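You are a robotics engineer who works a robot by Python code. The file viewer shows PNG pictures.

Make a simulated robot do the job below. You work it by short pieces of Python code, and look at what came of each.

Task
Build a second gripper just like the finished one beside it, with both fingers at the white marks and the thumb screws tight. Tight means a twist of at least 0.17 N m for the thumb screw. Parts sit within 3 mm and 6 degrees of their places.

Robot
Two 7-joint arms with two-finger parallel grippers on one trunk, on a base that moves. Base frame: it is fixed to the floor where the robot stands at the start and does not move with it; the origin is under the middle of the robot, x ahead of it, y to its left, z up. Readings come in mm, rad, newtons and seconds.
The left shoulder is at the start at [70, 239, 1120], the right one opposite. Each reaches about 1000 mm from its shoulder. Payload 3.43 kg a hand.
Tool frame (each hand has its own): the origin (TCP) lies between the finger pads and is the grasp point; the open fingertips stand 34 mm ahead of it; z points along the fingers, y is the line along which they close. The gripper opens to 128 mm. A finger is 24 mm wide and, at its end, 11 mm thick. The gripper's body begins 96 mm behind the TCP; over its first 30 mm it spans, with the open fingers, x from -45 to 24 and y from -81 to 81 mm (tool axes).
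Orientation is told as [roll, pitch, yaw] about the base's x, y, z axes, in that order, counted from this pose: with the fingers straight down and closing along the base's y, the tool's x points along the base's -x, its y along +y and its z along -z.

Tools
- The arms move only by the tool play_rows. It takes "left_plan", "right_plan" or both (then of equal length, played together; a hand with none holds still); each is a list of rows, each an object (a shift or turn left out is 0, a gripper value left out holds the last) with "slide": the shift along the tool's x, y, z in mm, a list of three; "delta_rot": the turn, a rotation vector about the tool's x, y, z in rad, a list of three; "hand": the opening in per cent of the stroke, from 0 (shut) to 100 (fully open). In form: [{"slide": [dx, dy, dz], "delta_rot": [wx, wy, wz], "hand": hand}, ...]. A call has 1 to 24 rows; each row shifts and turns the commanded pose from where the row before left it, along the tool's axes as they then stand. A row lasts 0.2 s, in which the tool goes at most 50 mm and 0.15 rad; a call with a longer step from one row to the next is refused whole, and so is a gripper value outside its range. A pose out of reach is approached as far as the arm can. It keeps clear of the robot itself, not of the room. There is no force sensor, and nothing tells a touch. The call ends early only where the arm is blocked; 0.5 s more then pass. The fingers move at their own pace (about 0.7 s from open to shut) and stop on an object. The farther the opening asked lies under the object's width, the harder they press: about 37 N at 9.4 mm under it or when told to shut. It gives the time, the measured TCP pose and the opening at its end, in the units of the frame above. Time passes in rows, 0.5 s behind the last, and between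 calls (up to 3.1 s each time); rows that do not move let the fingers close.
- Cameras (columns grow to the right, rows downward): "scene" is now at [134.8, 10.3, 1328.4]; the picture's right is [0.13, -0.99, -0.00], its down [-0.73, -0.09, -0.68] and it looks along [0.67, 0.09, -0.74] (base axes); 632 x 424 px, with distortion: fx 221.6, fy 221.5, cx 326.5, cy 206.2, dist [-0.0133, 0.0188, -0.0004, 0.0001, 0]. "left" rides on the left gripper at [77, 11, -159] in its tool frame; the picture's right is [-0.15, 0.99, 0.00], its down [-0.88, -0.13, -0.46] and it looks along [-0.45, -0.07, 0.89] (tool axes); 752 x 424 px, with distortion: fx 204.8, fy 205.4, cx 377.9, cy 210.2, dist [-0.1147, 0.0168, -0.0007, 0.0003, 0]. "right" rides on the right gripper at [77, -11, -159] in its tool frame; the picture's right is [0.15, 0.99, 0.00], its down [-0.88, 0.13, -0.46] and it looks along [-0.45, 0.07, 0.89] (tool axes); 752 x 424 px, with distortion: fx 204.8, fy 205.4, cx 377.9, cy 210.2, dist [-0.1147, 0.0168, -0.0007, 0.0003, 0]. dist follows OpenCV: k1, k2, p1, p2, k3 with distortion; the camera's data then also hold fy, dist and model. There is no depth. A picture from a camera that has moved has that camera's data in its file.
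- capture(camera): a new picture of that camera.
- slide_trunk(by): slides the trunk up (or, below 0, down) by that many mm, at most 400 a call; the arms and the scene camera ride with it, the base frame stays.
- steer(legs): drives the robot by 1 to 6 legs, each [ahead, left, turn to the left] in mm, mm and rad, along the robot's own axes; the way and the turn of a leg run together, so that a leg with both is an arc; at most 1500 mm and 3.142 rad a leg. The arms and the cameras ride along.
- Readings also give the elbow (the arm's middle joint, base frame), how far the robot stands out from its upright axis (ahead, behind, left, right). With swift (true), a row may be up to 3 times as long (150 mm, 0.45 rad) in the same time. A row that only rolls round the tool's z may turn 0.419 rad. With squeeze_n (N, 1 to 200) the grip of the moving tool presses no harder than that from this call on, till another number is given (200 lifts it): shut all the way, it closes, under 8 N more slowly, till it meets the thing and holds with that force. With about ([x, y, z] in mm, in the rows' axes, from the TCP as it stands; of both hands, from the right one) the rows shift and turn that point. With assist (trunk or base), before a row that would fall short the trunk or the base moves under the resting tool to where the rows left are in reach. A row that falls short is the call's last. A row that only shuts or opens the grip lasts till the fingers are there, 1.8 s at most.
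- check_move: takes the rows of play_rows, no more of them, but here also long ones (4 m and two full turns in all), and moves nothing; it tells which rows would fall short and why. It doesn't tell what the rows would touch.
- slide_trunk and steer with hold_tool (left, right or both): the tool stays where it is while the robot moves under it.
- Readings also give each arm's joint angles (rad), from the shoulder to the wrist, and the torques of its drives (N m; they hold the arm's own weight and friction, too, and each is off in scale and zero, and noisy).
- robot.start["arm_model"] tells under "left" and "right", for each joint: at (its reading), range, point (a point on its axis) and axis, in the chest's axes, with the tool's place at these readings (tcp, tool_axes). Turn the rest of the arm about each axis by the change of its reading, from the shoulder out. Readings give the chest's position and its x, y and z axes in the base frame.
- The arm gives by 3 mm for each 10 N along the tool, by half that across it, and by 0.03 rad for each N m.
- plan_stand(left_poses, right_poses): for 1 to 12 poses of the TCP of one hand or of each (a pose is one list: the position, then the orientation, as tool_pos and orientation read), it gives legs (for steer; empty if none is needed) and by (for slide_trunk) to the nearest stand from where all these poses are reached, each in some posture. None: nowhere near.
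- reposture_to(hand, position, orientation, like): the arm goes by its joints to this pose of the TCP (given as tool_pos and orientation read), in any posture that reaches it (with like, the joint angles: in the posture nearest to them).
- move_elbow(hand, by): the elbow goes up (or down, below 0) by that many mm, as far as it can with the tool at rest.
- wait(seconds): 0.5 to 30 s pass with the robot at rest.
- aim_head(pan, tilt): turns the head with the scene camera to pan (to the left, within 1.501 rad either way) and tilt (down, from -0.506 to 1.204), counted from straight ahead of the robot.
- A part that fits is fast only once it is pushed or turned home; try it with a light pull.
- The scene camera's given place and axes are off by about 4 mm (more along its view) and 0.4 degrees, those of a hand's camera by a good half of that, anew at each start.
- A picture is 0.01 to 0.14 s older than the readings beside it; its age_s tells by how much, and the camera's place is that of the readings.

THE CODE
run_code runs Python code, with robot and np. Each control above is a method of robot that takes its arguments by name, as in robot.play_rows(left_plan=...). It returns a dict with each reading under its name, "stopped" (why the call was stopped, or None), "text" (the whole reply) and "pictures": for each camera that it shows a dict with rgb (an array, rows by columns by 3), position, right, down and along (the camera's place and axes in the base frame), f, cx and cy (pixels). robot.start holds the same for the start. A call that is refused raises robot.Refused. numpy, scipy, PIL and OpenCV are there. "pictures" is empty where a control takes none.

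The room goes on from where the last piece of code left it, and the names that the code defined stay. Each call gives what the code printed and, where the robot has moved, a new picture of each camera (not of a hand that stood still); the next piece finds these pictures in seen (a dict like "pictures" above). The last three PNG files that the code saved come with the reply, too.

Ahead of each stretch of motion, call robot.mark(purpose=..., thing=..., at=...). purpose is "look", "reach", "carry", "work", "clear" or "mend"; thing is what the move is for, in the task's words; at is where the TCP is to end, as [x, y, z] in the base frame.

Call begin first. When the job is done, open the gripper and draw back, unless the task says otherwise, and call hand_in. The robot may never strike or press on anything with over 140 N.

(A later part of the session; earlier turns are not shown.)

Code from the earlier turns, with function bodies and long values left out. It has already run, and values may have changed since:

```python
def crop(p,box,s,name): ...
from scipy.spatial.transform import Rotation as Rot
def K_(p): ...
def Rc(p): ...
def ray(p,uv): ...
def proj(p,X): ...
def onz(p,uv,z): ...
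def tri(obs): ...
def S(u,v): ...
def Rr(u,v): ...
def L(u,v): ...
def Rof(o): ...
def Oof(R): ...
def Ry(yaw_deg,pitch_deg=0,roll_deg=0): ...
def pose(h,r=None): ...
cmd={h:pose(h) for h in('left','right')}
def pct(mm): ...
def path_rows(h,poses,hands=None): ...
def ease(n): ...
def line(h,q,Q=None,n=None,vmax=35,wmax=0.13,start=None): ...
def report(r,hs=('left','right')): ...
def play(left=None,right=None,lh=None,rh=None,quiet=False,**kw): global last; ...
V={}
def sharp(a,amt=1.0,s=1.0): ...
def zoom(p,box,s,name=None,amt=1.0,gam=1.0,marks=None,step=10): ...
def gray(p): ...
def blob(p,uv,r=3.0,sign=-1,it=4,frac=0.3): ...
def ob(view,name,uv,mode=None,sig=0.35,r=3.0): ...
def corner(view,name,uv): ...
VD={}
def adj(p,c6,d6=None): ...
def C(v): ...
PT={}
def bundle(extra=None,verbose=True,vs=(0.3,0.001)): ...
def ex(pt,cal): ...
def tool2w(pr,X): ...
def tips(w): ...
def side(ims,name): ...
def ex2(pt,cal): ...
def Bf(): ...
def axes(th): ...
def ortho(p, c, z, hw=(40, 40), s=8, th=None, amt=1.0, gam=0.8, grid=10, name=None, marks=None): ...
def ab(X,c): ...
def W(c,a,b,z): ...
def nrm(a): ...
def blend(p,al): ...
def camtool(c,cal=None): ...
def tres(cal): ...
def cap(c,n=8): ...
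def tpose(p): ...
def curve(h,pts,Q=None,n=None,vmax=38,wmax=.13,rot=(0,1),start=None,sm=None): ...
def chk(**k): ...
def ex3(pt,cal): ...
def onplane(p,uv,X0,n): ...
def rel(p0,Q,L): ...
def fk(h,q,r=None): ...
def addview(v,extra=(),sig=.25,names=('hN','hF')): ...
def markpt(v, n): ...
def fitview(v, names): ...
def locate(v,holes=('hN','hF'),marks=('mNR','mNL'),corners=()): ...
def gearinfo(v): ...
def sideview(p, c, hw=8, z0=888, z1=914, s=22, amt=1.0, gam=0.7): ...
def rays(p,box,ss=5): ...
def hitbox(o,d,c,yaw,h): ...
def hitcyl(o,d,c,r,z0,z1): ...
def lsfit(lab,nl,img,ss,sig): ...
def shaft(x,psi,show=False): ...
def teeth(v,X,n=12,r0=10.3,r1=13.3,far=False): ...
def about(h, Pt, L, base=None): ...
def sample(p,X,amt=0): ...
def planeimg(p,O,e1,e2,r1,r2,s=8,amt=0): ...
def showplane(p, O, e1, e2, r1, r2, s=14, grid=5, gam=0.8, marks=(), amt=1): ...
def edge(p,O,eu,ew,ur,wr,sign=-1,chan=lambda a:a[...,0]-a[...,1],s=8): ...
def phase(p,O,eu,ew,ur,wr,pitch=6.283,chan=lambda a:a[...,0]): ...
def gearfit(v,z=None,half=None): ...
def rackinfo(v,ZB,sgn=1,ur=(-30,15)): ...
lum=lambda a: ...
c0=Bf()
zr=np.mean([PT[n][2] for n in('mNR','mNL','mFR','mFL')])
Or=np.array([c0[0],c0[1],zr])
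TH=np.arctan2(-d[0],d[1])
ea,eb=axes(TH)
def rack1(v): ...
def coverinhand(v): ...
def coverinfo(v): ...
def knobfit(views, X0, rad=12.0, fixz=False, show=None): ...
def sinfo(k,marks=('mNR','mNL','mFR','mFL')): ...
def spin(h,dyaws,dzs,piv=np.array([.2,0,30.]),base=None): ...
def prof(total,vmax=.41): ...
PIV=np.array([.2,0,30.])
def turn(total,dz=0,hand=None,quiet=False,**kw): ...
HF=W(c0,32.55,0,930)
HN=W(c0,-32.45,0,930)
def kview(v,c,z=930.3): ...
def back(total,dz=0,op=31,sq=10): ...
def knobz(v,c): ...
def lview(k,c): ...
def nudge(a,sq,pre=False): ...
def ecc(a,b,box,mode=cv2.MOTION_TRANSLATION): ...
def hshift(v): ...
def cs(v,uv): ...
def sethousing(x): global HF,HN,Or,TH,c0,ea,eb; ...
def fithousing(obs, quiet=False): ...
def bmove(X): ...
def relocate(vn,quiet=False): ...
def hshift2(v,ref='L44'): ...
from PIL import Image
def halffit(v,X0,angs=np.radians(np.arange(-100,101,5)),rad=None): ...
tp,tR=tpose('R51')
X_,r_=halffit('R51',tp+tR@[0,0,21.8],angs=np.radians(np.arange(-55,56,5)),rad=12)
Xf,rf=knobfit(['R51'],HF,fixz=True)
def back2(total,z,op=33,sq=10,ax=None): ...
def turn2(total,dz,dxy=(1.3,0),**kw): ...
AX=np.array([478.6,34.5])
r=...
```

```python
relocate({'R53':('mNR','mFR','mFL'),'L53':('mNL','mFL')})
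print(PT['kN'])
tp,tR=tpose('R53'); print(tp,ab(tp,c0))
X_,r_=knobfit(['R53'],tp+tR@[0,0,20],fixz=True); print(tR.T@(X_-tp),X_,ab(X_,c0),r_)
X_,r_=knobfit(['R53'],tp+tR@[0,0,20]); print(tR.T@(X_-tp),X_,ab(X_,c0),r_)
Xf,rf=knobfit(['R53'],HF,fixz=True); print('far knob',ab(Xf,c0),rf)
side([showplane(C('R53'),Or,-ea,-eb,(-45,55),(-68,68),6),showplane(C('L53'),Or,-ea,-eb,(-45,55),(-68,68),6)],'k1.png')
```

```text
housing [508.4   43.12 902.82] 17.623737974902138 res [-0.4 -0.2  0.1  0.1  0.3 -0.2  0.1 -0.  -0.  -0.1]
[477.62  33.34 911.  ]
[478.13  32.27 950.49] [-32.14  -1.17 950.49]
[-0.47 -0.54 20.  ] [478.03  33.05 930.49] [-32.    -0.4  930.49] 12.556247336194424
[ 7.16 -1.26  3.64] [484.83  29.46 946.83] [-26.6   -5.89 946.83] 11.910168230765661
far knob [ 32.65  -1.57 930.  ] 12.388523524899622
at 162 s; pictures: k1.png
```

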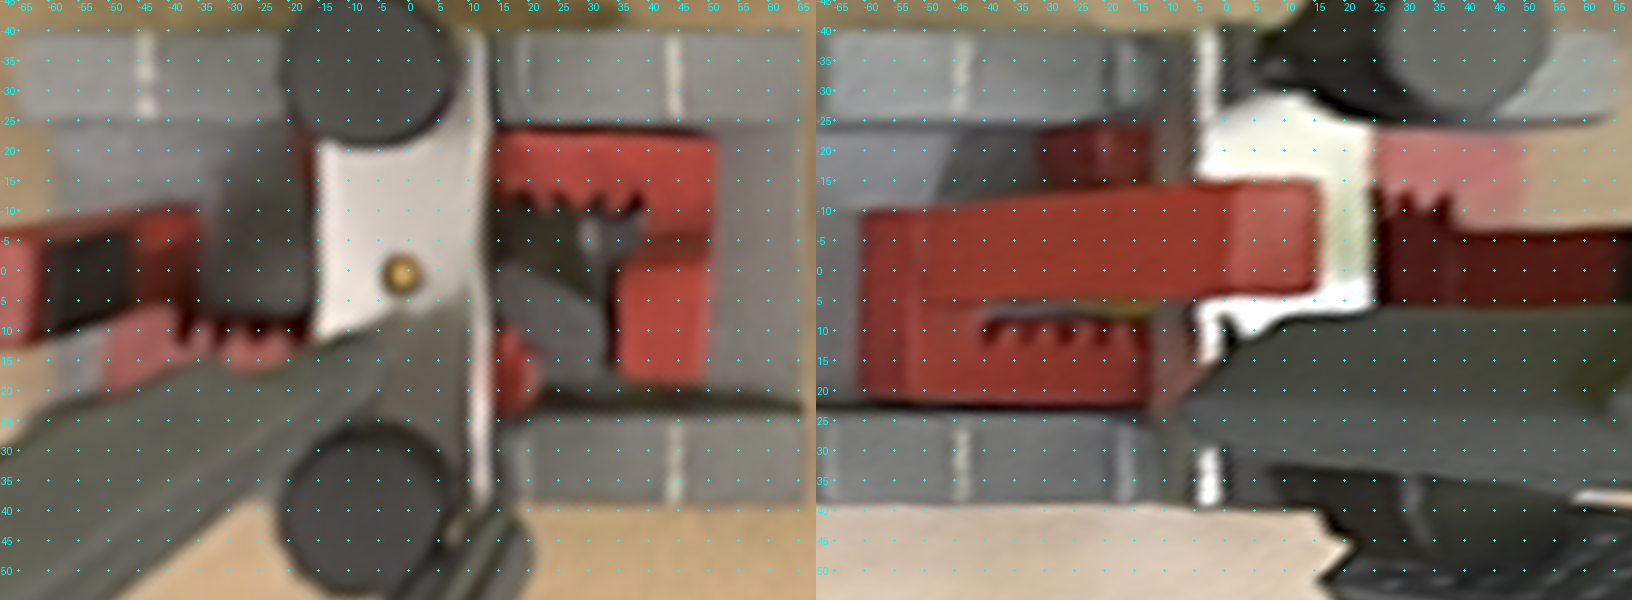

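```python
for z in (953.5,952.9):
    r=back2(4.9,z)
    if not 22.5<r['right_grip_width']<25.5: break
    V['Lx']=cap('left',2); hshift2('Lx','L53')
    r=turn2(4.9,-.8,dxy=(1.5,.5))
    V['L54']=cap('left'); hshift2('L54','L53')
V['R54']=cap('right')
side([sideview(C(v),PT['kN'],hw=20,z0=900,z1=958,s=10) for v in ('L53','L54')],'k2.png')
side([zoom(C(v),(335,150,420,235),6,gam=.7) for v in ('R53','R54')],'k1.png')
```

```text
back 4.90: j7 -2.62 tq7 0.13 w 23.9 tcp [-33.05  -0.33 948.8 ] cmd [478.67  34.69 953.5 ]
Lx NL [-0.11 -0.27] FL [-0.23 -0.22] NR [nan nan] board corner [-0.16 -0.39]
turn 4.90: j7 2.19 tq7 0.23 | tq [23.08  1.25  8.29 -4.02 -0.44  0.19] | tcp [-31.59   1.3  948.4 ] cmd [479.93  35.11 952.7 ] w 24.1
L54 NL [1.26 1.28] FL [0.17 1.17] NR [1.71 0.32] board corner [ 0.02 -0.11]
back 4.90: j7 -2.62 tq7 0.23 w 24.2 tcp [-32.93  -0.26 947.9 ] cmd [478.67  34.69 952.9 ]
Lx NL [1.3  0.93] FL [-0.06  1.16] NR [nan nan] board corner [-0.11 -0.48]
turn 4.90: j7 2.19 tq7 0.23 | tq [23.75  0.42  8.91 -3.62 -0.04 -0.2 ] | tcp [-31.31  -0.46 949.1 ] cmd [479.93  35.11 952.1 ] w 23.7
L54 NL [1.1  0.96] FL [0.02 0.97] NR [2.89 0.5 ] board corner [ 0.13 -0.33]
at 178 s; pictures: scene, k2.png, k1.png
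```

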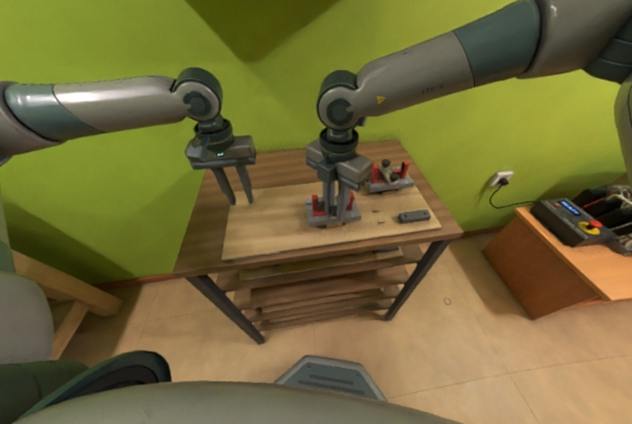

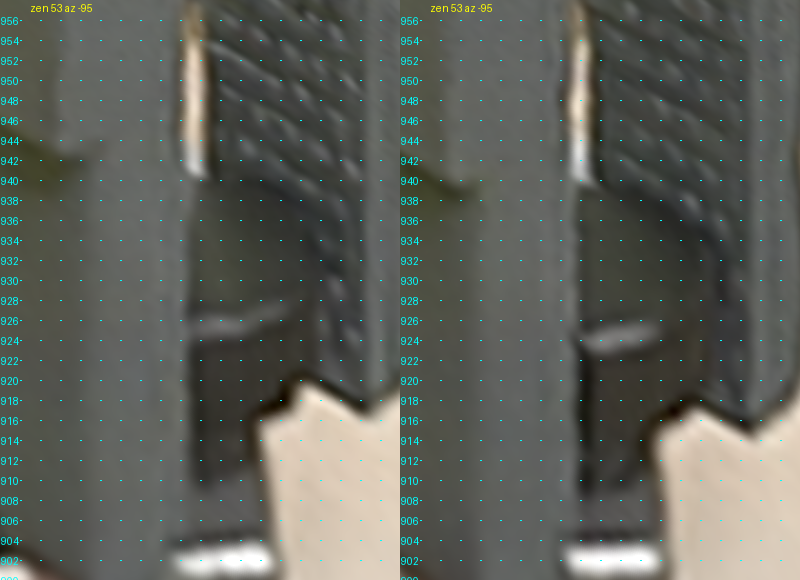

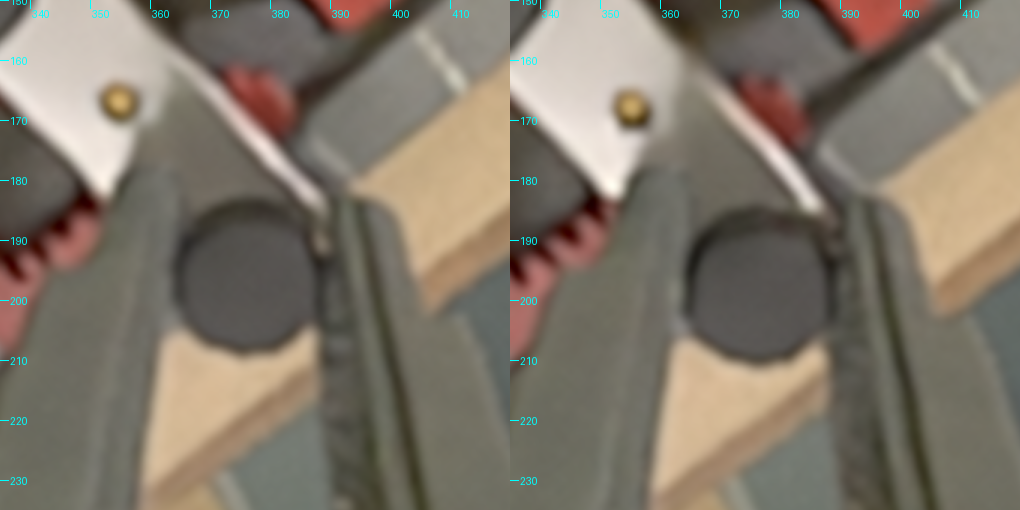

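```python
r=back2(4.9,953.2)
if 22.5<r['right_grip_width']<25.5:
    r=turn2(4.9,-.8,dxy=(1.3,.3))
V['L55']=cap('left'); hshift2('L55','L54'); V['R55']=cap('right')
side([sideview(C(v),PT['kN'],hw=20,z0=900,z1=958,s=10) for v in ('L54','L55')]+[sideview(C('L55'),HF,hw=20,z0=900,z1=958,s=10)],'k2.png')
side([zoom(C(v),(335,150,420,235),6,gam=.7) for v in ('R54','R55')],'k1.png')
```

```text
back 4.90: j7 -2.61 tq7 0.31 w 23.7 tcp [-33.78  -0.31 949.4 ] cmd [478.67  34.69 953.2 ]
turn 4.90: j7 2.20 tq7 0.24 | tq [22.31  0.16  9.33 -1.41  0.73 -0.35] | tcp [-32.08  -2.21 948.7 ] cmd [479.73  34.91 952.4 ] w 23.7
L55 NL [-1.16 -0.97] FL [-0.43 -0.83] NR [-0.26 -0.57] board corner [ 0.15 -0.1 ]
at 186 s; pictures: scene, k2.png, k1.png
```

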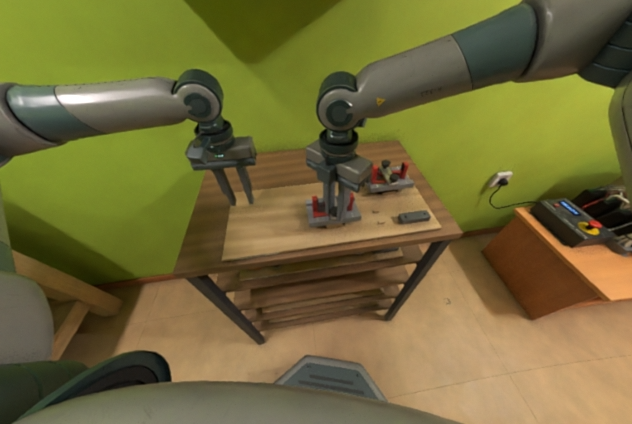

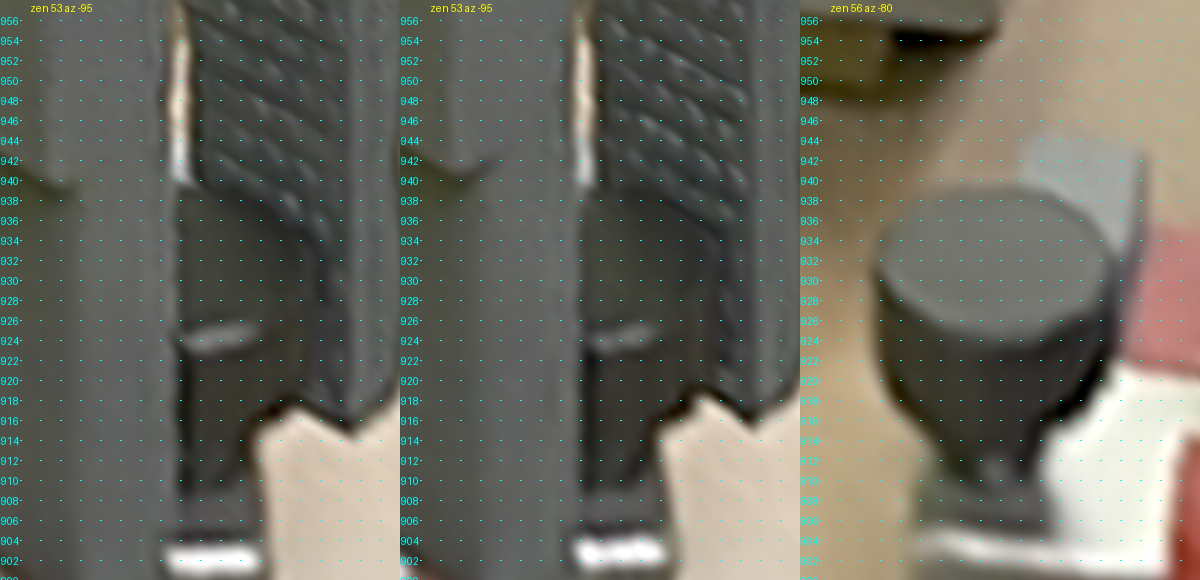

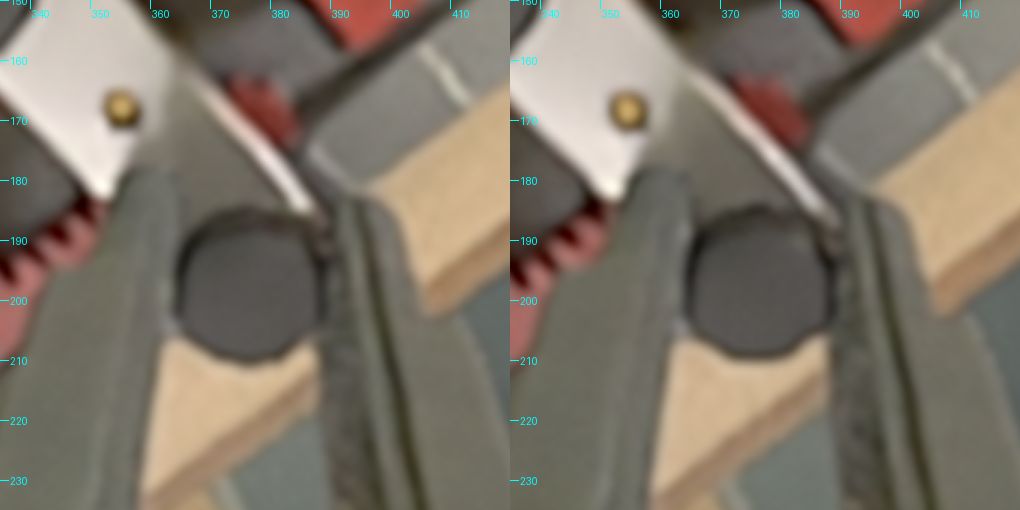

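```python
AX=np.array([478.9,34.6])
r=back2(4.7,953.2,sq=200)
V['Lx']=cap('left',2); hshift2('Lx','L55')
T=[]
if 21.5<r['right_grip_width']<25.5:
    tot=0
    for k in range(7):
        a=.4 if not T or T[-1]<.40 else .25
        r=play(right=spin('right',-a*np.array([.5,1]),[0,0],PIV),quiet=True); tot+=a
        tq=r['right_joint torques']; T.append(tq[6])
        print('%.2f j7 %.2f tq7 %.2f w %.1f tcp %s yawerr %.2f'%(tot,r['right_joint angles'][6],tq[6],r['right_grip_width'],ab(r['right_tool_pos'],c0),np.degrees(Rot.from_matrix(pose('right')[1]@cmd['right'][1].T).as_rotvec()[2])),np.array(tq[:6]))
        V['L56']=cap('left',2); hshift2('L56','L55')
        if T[-1]>=.5 or r['stopped']: break
V['L56']=cap('left'); V['R56']=cap('right')
side([sideview(C(v),PT['kN'],hw=20,z0=900,z1=958,s=10) for v in ('L55','L56')],'k2.png')
```

```text
back 4.70: j7 -2.42 tq7 0.24 w 23.4 tcp [-31.85  -0.19 950.1 ] cmd [479.01  34.77 953.2 ]
Lx NL [-0.09  0.14] FL [-0.16  0.11] NR [-3.42 -0.41] board corner [-0.47  0.25]
0.40 j7 -2.01 tq7 0.29 w 23.4 tcp [-31.98  -0.25 950.  ] yawerr 0.25 [23.57 -0.42  9.64 -0.14  0.71  0.18]
L56 NL [-0.19 -0.26] FL [-0.39 -0.3 ] NR [nan nan] board corner [-0.3  -0.21]
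0.80 j7 -1.62 tq7 0.28 w 23.4 tcp [-31.92  -0.06 950.1 ] yawerr 0.07 [23.71 -1.52 10.12 -1.15  0.78 -0.36]
L56 NL [ 0.11 -0.11] FL [-0.03 -0.21] NR [-2.59  0.28] board corner [-0.08 -0.13]
1.20 j7 -1.22 tq7 0.44 w 23.4 tcp [-31.95   0.16 950.1 ] yawerr 0.13 [23.84 -2.04 10.4  -0.87  0.9  -0.41]
L56 NL [ 0.18 -0.16] FL [-0.01 -0.24] NR [nan nan] board corner [-0.12 -0.15]
1.45 j7 -0.97 tq7 0.29 w 23.4 tcp [-31.98  -0.25 950.  ] yawerr 0.30 [24.14 -0.41  9.89 -0.37  0.79  0.06]
L56 NL [-0.01  0.08] FL [-0.45 -0.02] NR [-1.89 -2.7 ] board corner [-0.2  -0.15]
1.85 j7 -0.58 tq7 0.40 w 23.4 tcp [-32.11  -0.32 950.  ] yawerr 0.36 [24.   -0.35  9.98 -0.74  0.8   0.26]
L56 NL [0.09 0.12] FL [-0.25  0.17] NR [nan nan] board corner [-0.2  -0.17]
2.10 j7 -0.34 tq7 0.40 w 23.4 tcp [-32.3   -0.26 949.9 ] yawerr 0.59 [23.59 -0.61  9.75 -0.54  0.93  0.06]
L56 NL [0.16 0.14] FL [-0.26  0.14] NR [3.03 2.95] board corner [-0.24 -0.13]
2.35 j7 -0.09 tq7 0.30 w 23.4 tcp [-31.83   0.23 949.9 ] yawerr 0.36 [24.44  1.15  9.49 -1.47  0.21  0.53]
L56 NL [0.77 1.16] FL [-0.1  1.1] NR [3.07 2.62] board corner [-0.4   0.06]
at 196 s; pictures: scene, right, k2.png
```

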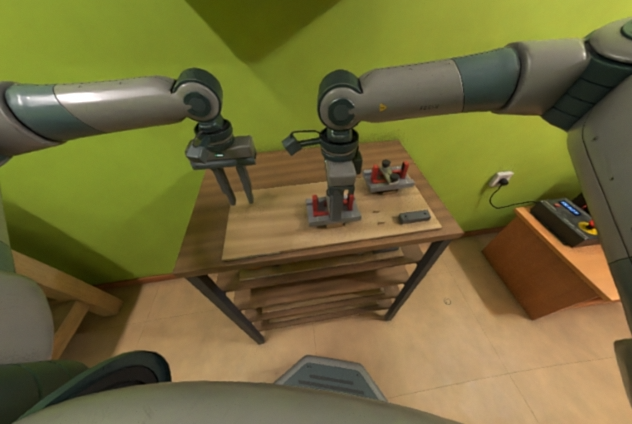

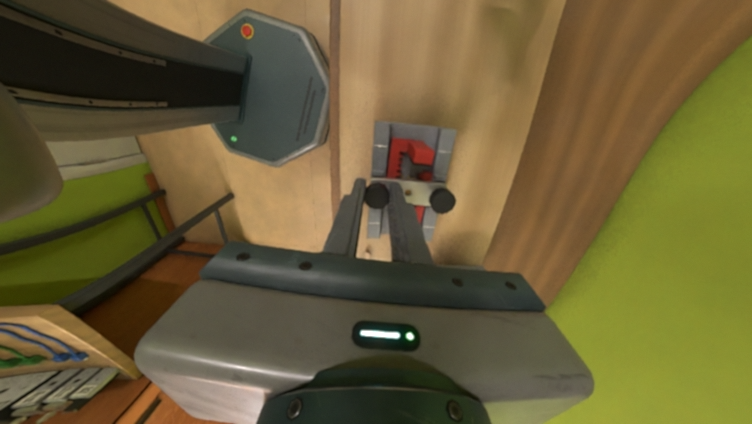

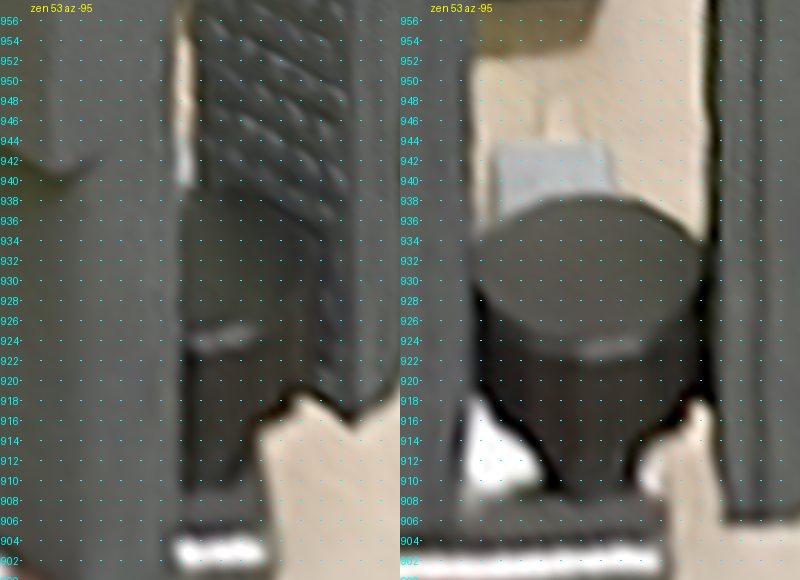

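```python
for k in range(6):
    a=.25
    r=play(right=spin('right',-a*np.array([.5,1]),[0,0],PIV),quiet=True); tot+=a
    tq=r['right_joint torques']; T.append(tq[6])
    print('%.2f j7 %.2f tq7 %.2f w %.1f tcp %s yawerr %.2f'%(tot,r['right_joint angles'][6],tq[6],r['right_grip_width'],ab(r['right_tool_pos'],c0),np.degrees(Rot.from_matrix(pose('right')[1]@cmd['right'][1].T).as_rotvec()[2])),np.array(tq[:6]))
    V['L57']=cap('left',2); hshift2('L57','L56')
    if np.mean(T[-2:])>=.51 or T[-1]>=.6 or r['stopped']: break
V['L57']=cap('left'); V['R57']=cap('right')
side([sideview(C(v),PT['kN'],hw=20,z0=900,z1=958,s=10) for v in ('L56','L57')],'k2.png')
```

```text
2.60 j7 0.15 tq7 0.35 w 23.4 tcp [-31.89   0.35 949.9 ] yawerr 0.53 [23.75  0.01  9.12 -1.86  0.8   0.53]
L57 NL [0.26 0.06] FL [0.09 0.01] NR [-2.31 -3.39] board corner [ 0.2  -0.14]
2.85 j7 0.40 tq7 0.41 w 23.4 tcp [-31.98   0.06 950.  ] yawerr 0.59 [24.06  1.62  9.4  -2.17  0.35  0.95]
L57 NL [-0.08  0.2 ] FL [-0.04  0.33] NR [nan nan] board corner [0.05 0.04]
3.10 j7 0.64 tq7 0.44 w 23.4 tcp [-32.02   0.29 950.  ] yawerr 0.47 [23.93  1.9   8.55 -2.32  0.42  1.34]
L57 NL [-0.11  0.27] FL [-0.19  0.44] NR [nan nan] board corner [-0.18  0.03]
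3.35 j7 0.88 tq7 0.50 w 23.4 tcp [-32.12   0.95 950.  ] yawerr 0.82 [23.15  1.57  8.26 -2.73  0.25  0.67]
L57 NL [0.32 0.53] FL [0.06 0.63] NR [nan nan] board corner [0.11 0.1 ]
3.60 j7 1.13 tq7 0.49 w 23.4 tcp [-32.25   0.88 950.1 ] yawerr 0.47 [22.95  1.32  7.57 -0.96  0.69  0.91]
L57 NL [-0.03  0.27] FL [-0.24  0.45] NR [nan nan] board corner [-0.   -0.14]
3.85 j7 1.37 tq7 0.53 w 23.4 tcp [-32.22   0.98 950.1 ] yawerr 0.88 [22.94  2.1   7.17 -2.41  0.24  1.29]
L57 NL [0.08 0.41] FL [-0.16  0.45] NR [nan nan] board corner [-0.19  0.07]
at 202 s; pictures: scene, right, k2.png
```

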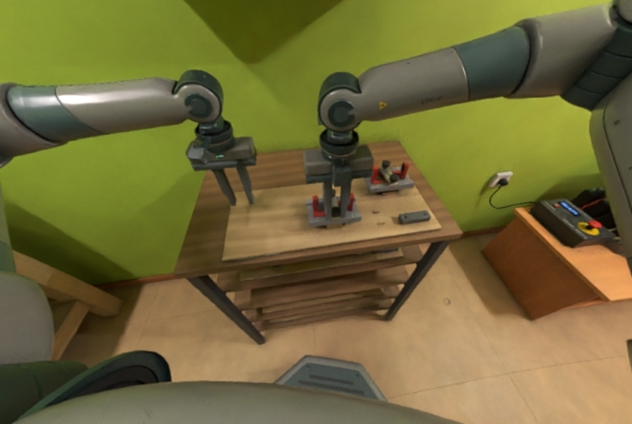

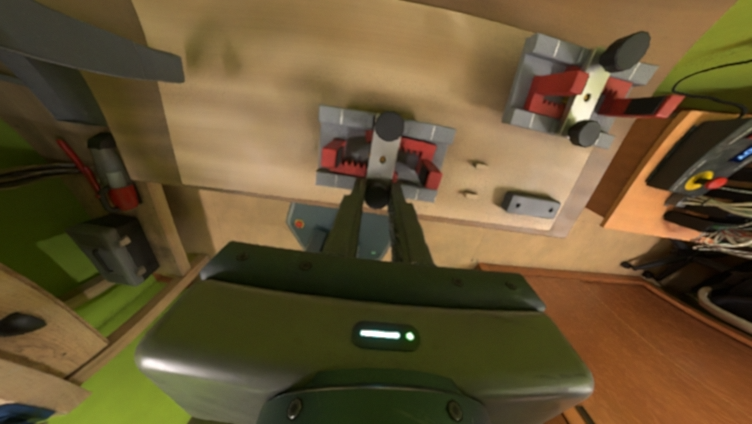

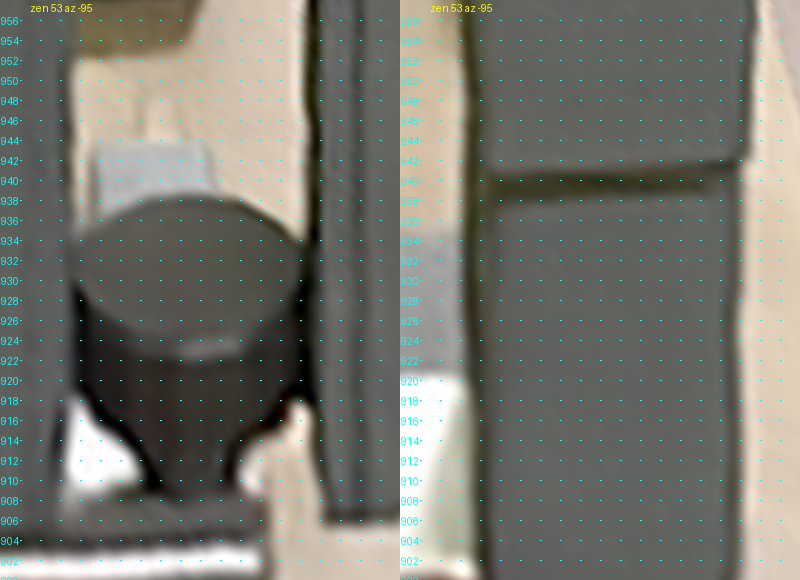

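```python
relocate({'R57':('mNR','mNL','mFR','mFL'),'L57':('mNL','mFL')})
showplane(C('R57'),Or,-ea,-eb,(-50,50),(-72,72),10).save('k1.png')
side([zoom(C('R57'),(305,95,465,215),5,gam=.8),zoom(C('R57'),(495,25,695,155),4.6,gam=.8)],'k2.png')
showplane(C('R56'),Or,-ea,-eb,(-50,50),(-72,72),10).save('k3.png')
```

```text
housing [508.97  42.68 902.82] 16.143988559779608 res [-0.3  1.3  0.3  0.4 -0.1 -0.3  0.2 -1.4 -0.4 -0.7  0.7  0.5]
at 202 s; pictures: k1.png, k2.png, k3.png
```

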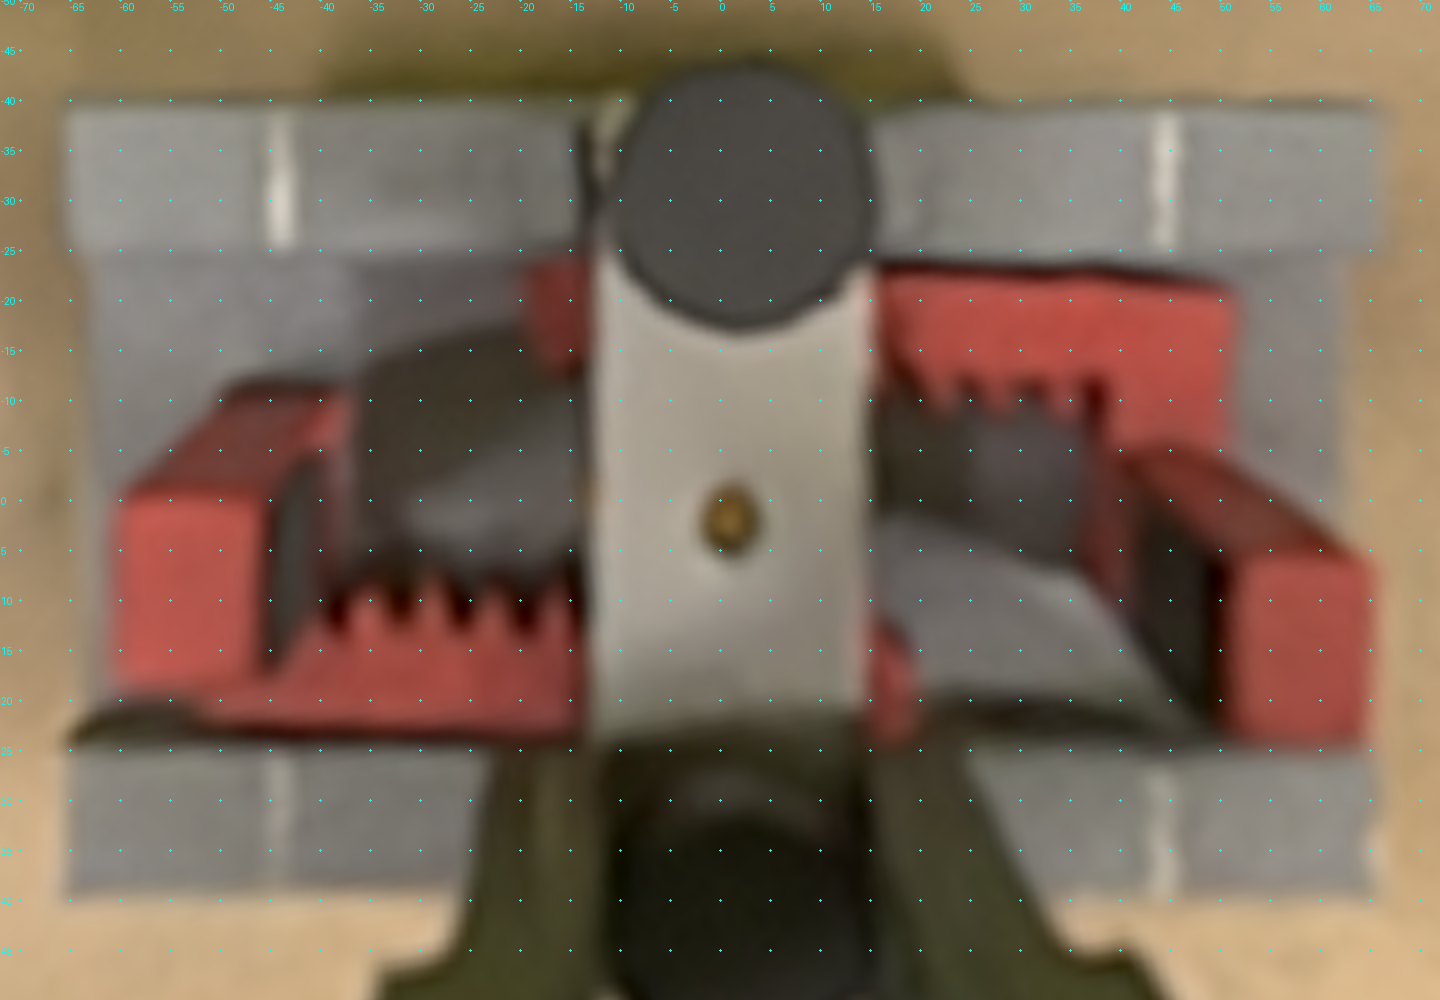

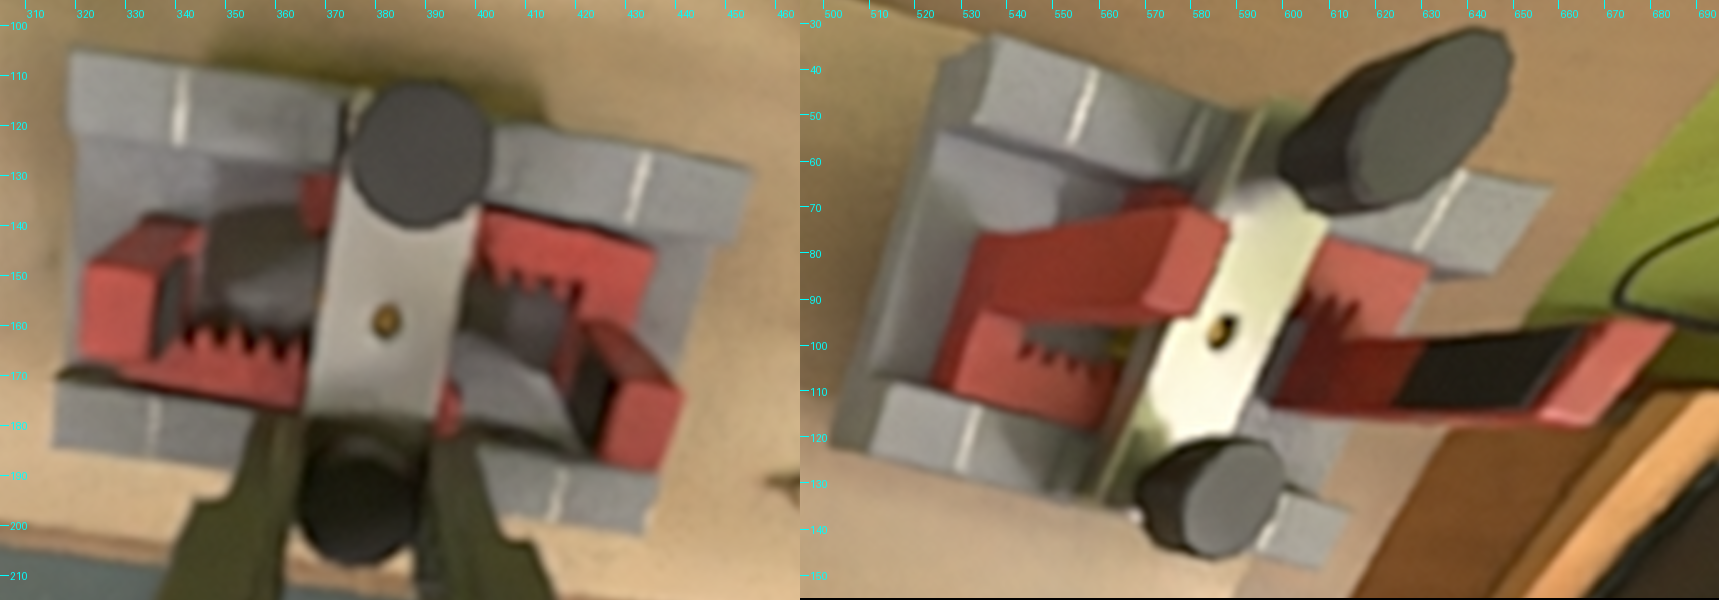

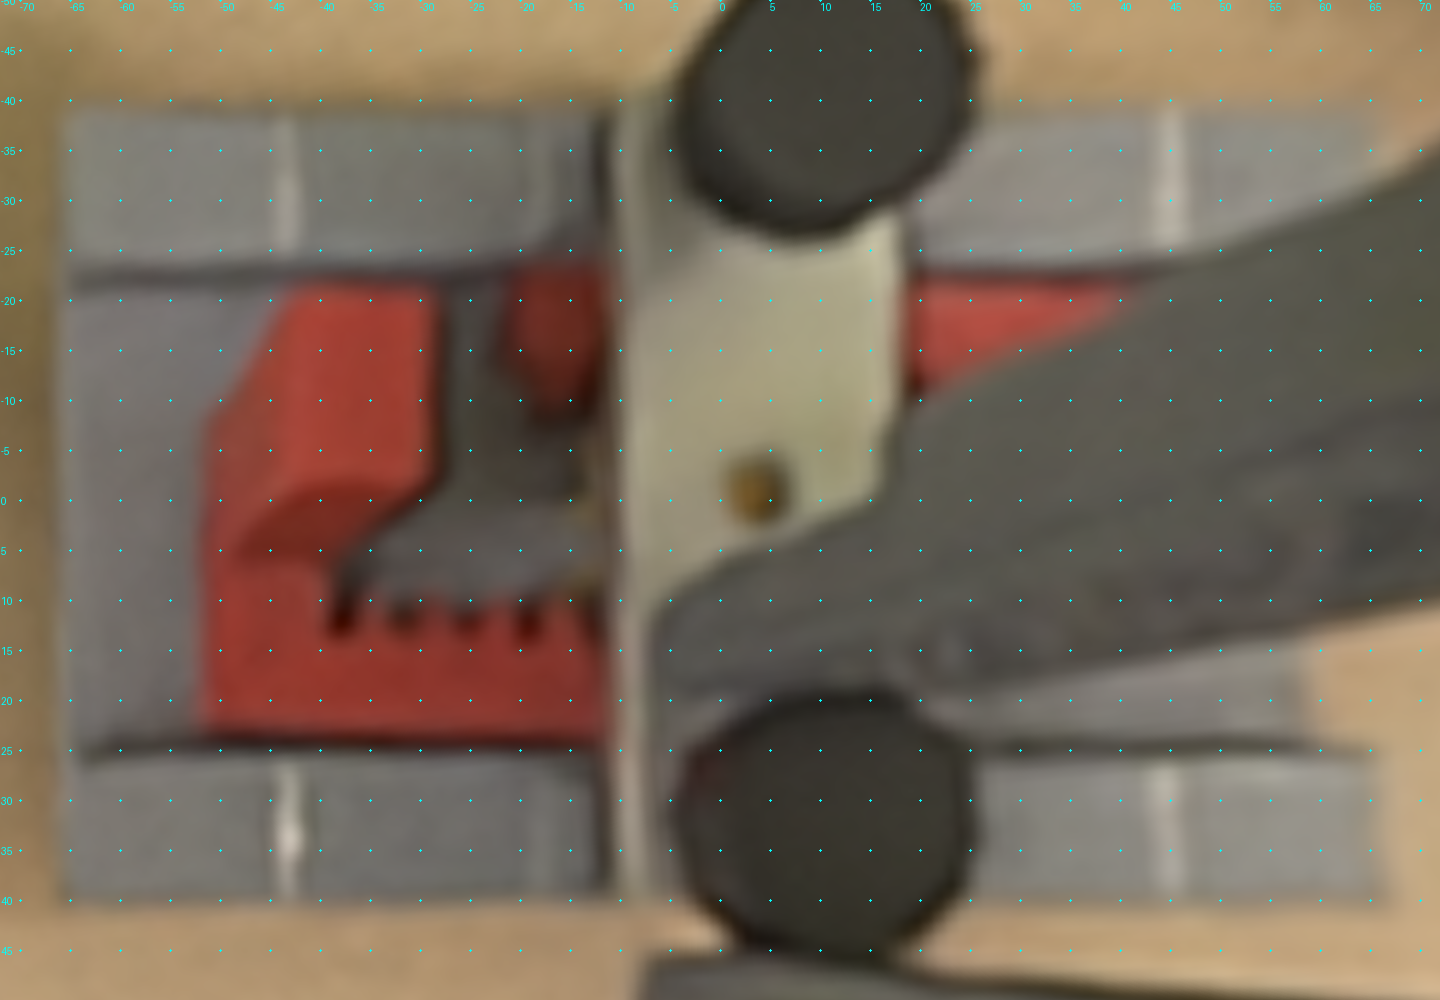

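```python
p=C('R57')
uv={'FL':(556.3,48.2),'NL':(531.8,120.2),'FR':(634.2,70.5),'NR':(597.5,138.5)}
M={k:onz(p,v,zr) for k,v in uv.items()}; print(M)
cf=np.mean([M['FL'],M['NL'],M['FR'],M['NR']],0); eb2=(M['FL']+M['NL']-M['FR']-M['NR']); print(np.linalg.norm(eb2)/2,np.linalg.norm(M['FL']-M['NL']),np.linalg.norm(M['FR']-M['NR']))
eb2/=np.linalg.norm(eb2); ea2=np.array([eb2[1],-eb2[0],0]); print(cf,np.degrees(np.arctan2(ea2[1],ea2[0])))
a=showplane(p,cf,-ea2,-eb2,(-45,45),(-70,70),6); b=showplane(C('L57'),Or,-ea,-eb,(-45,45),(-70,70),6)
side([a,b],'k1.png')
print(p['position'],ab(p['position'],c0),(p['position']-cf)@ea2,(p['position']-cf)@eb2, ab(C('L57')['position'],c0))
a=showplane(p,cf+[0,0,40.5],-ea2,-eb2,(-25,25),(-70,70),6); b=showplane(p,Or+[0,0,40.5],-ea,-eb,(-25,25),(-70,70),6); c=showplane(C('L57'),Or+[0,0,40.5],-ea,-eb,(-25,25),(-70,70),6)
o=Image.new('RGB',(a.width,3*a.height)); [o.paste(x,(0,i*a.height)) for i,x in enumerate((a,b,c))]; o.save('k2.png')
```

```text
{'FL': array([671.18, -55.37, 903.71]), 'NL': array([609.61, -75.07, 903.71]), 'FR': array([ 698.42, -140.46,  903.71]), 'NR': array([ 635.68, -159.27,  903.71])}
88.74367038326064 64.64404298459722 65.4952217974145
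[ 653.72 -107.54  903.71] 17.478866310836068
[ 548.8   65.1 1110.1] [  44.49   10.46 1110.1 ] -48.22511116201907 196.18366506348084 [ -14.6   242.33 1092.72]
at 202 s; pictures: k1.png, k2.png
```

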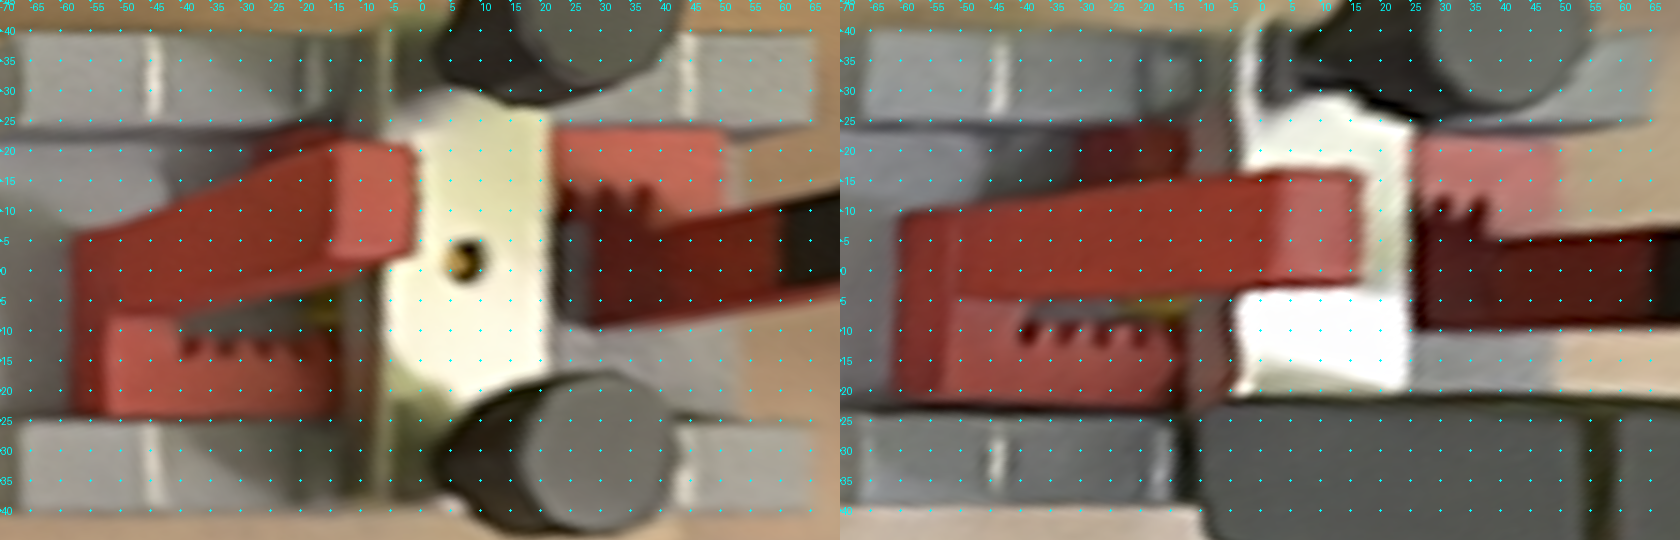

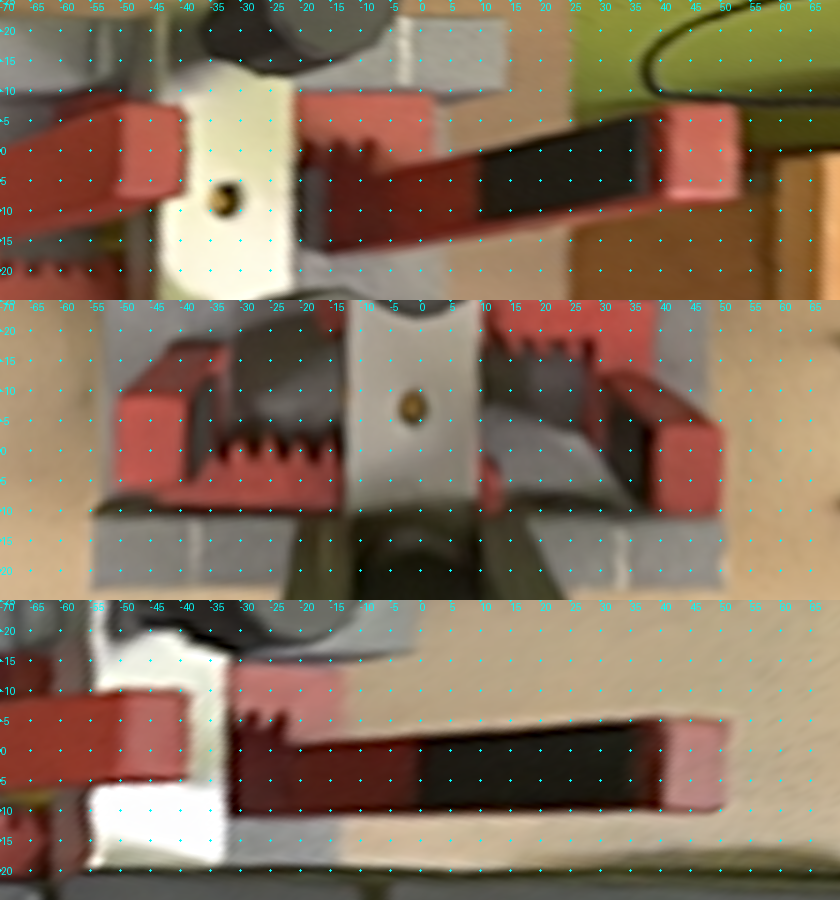

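```python
p0,Q0=cmd['right']; print(ab(p0,c0),np.degrees(Rot.from_matrix(Q0@Ry(0).T).as_rotvec()))
tp,tR=tpose('R57'); print(ab(tp,c0),np.degrees(Rot.from_matrix(tR@Ry(0).T).as_rotvec()),np.degrees(TH)-180)
def redtop(v,O,e_a,e_b,b0,z=40.5,show=False):
    # edges (in a) of an upright's top face, from redness and brightness along a
    p=C(v); A=np.arange(-16,16.01,.1); B=b0+np.arange(-3,3.1,.5)
    a=sample(p,O+[0,0,z]+A[:,None,None]*e_a+B[None,:,None]*e_b).mean(1)
    g=np.linalg.norm(np.gradient(a,axis=0),axis=1); out=[]
    for m in ((A<-2.5)&(A>-13.5),(A>2.5)&(A<13.5)):
        i=np.argmax(g*m); w=np.clip(g-.5*g[i],0,None)*(abs(A-A[i])<2); out.append((w*A).sum()/w.sum())
    return np.round(out+[np.mean(out)],2)
for v in ('R57','L57'): print(v,'left',redtop(v,Or,ea,eb,45),'right',redtop(v,Or,ea,eb,-45))
print('finished',redtop('R57',cf,ea2,eb2,45),redtop('R57',cf,ea2,eb2,-46.5))
for v in ('L48','L53'): print(v,'left',redtop(v,Or,ea,eb,45),'right',redtop(v,Or,ea,eb,-45))
```

```text
[-31.33   0.6  953.2 ] [  -0.     -0.   -163.88]
[-32.46  -0.35 950.12] [   0.06    0.25 -163.03] -163.85601144022039
R57 left [-11.27   8.86  -1.2 ] right [-11.74   3.92  -3.91]
L57 left [-5.67 10.46  2.39] right [-10.73   5.72  -2.51]
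finished [-7.71  7.49 -0.11] [-8.15  7.88 -0.13]
L48 left [-5.37 10.89  2.76] right [-9.56  6.51 -1.53]
L53 left [-7.02  8.91  0.95] right [-6.66  6.92  0.13]
at 202 s; pictures: none, as the robot has not moved
```

```python
robot.mark(purpose='reach',thing='right red finger',at=[float(x) for x in W(c0,-24,0,946)])
p0,Q0=cmd['right']
ps=[(p0,Q0)]+rel(p0,Q0,[(2,0,952),(5,0,950),(7,0,949)])
r=play(right=ps,rh=[pct(79)])
V['R58']=cap('right'); V['L58']=cap('left')
relocate({'R58':('mFR','mFL'),'L58':('mFL',)})
tp,tR=tpose('R58'); print(ab(tp,c0),np.degrees(Rot.from_matrix(tR@Ry(np.degrees(TH)-180).T).as_rotvec()))
side([showplane(C('R58'),Or,-ea,-eb,(-45,50),(-70,70),6),showplane(C('L58'),Or,-ea,-eb,(-45,50),(-70,70),6)],'k1.png')
print('left',redtop('L58',Or,ea,eb,45),'right',redtop('L58',Or,ea,eb,-45))
showplane(C('L58'),Or+[0,0,40.5],-ea,-eb,(-25,45),(-70,70),8).save('k2.png')
```

```text
t 203.3 stopped None
right [482.8  34.6 944.7] rpy [  -0.23   -0.17 -163.64] w 78.9 | err [-2.63 -1.89 -4.3 ] [0.17 0.23 0.24]
   q [ 1.91  0.21 -1.79  1.93 -1.31  1.33  1.36] tq [23.35  0.57  9.55 -2.79 -0.01  0.21  0.26]
housing [508.21  42.99 902.82] 15.865947632125769 res [ 0.   0.   0.  -0.1  0.  -0.1]
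[-26.37  -2.06 944.53] [0.14 0.19 0.56]
left [-5.12 11.03  2.95] right [-12.01   6.72  -2.65]
at 203 s; pictures: scene, right, k1.png, k2.png
```

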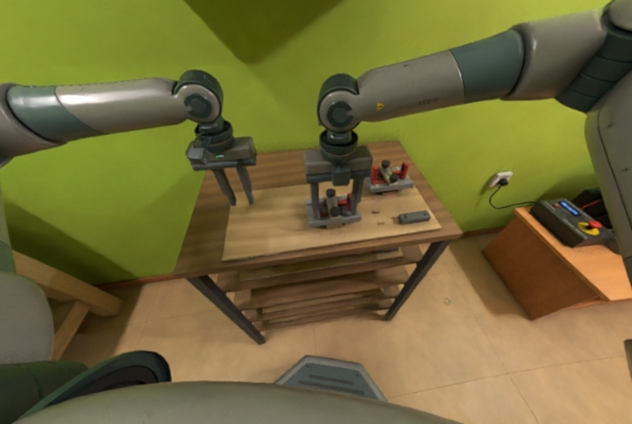

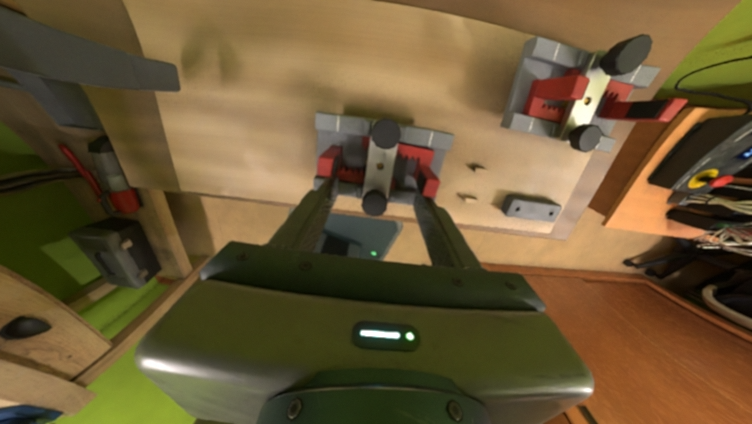

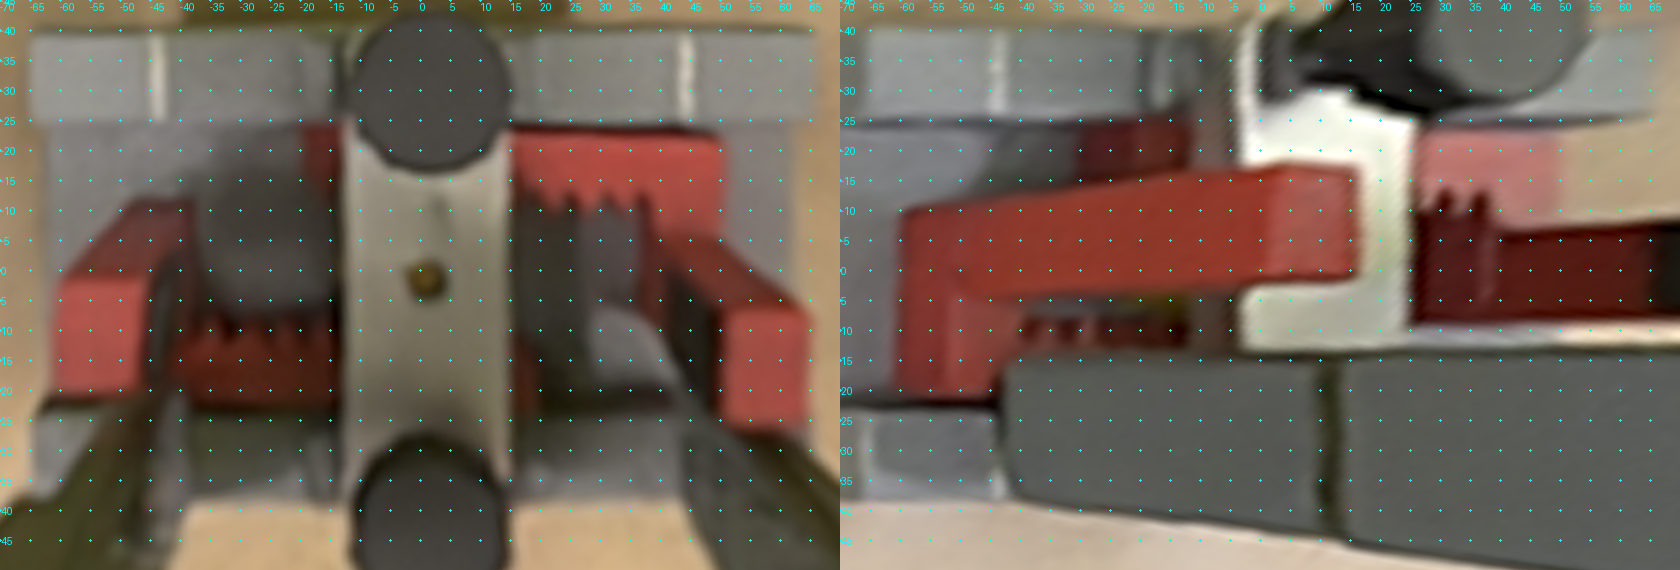

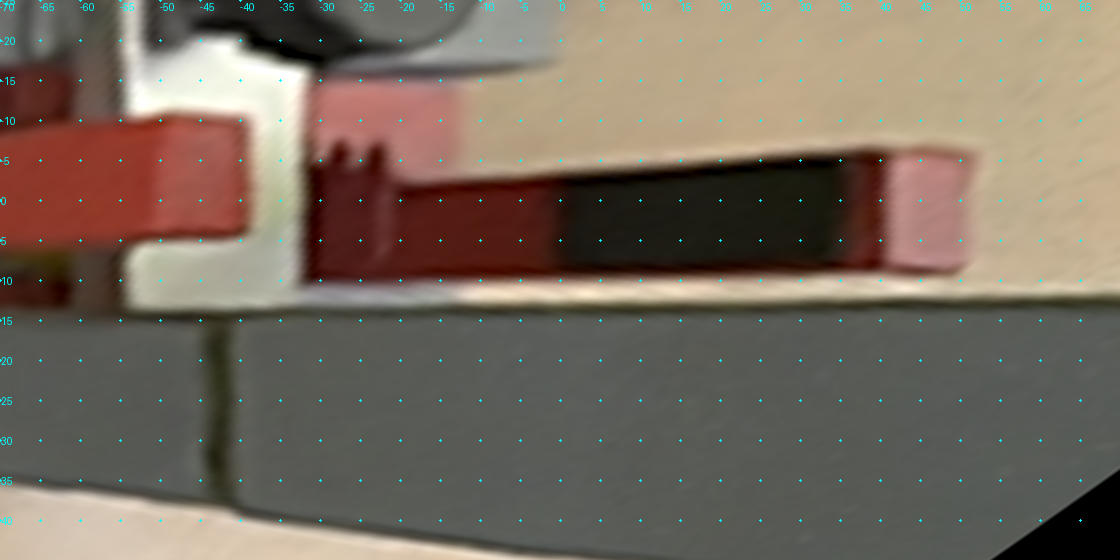

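```python
robot.mark(purpose='work',thing='right red finger',at=[float(x) for x in W(c0,-20,0,945)])
p0,Q0=cmd['right']
r=play(right=rel(p0,Q0,[(2.5,.8,949.3),(4.8,1,949.5),(6.3,1,949.5)]))
V['R59']=cap('right'); V['L59']=cap('left')
relocate({'R59':('mFR','mFL'),'L59':('mFL',)})
tp,tR=tpose('R59'); print(ab(tp,c0),np.degrees(Rot.from_matrix(tR@Ry(np.degrees(TH)-180).T).as_rotvec()))
side([showplane(C('R58'),Or,-ea,-eb,(-45,50),(-70,70),6),showplane(C('R59'),Or,-ea,-eb,(-45,50),(-70,70),6)],'k1.png')
a=showplane(C('R59'),Or+[0,0,40.5],-ea,-eb,(-25,25),(-70,70),8); b=showplane(C('L59'),Or+[0,0,40.5],-ea,-eb,(-25,25),(-70,70),8)
o=Image.new('RGB',(a.width,2*a.height)); [o.paste(x,(0,i*a.height)) for i,x in enumerate((a,b))]; o.save('k2.png')
```

```text
t 204.3 stopped None
right [489.3  38.  947.3] rpy [  -0.23   -0.17 -163.64] w 78.9 | err [-1.92 -1.18 -2.2 ] [0.17 0.23 0.24]
   q [ 1.9   0.2  -1.78  1.9  -1.3   1.33  1.35] tq [22.93  0.03 10.13 -2.77 -0.01  0.12  0.21]
housing [508.09  42.84 902.82] 16.361349347797134 res [-0.4 -0.1  0.4 -0.1  0.  -0.2]
[-19.05   0.36 946.26] [0.11 0.26 0.06]
at 204 s; pictures: scene, right, k1.png, k2.png
```

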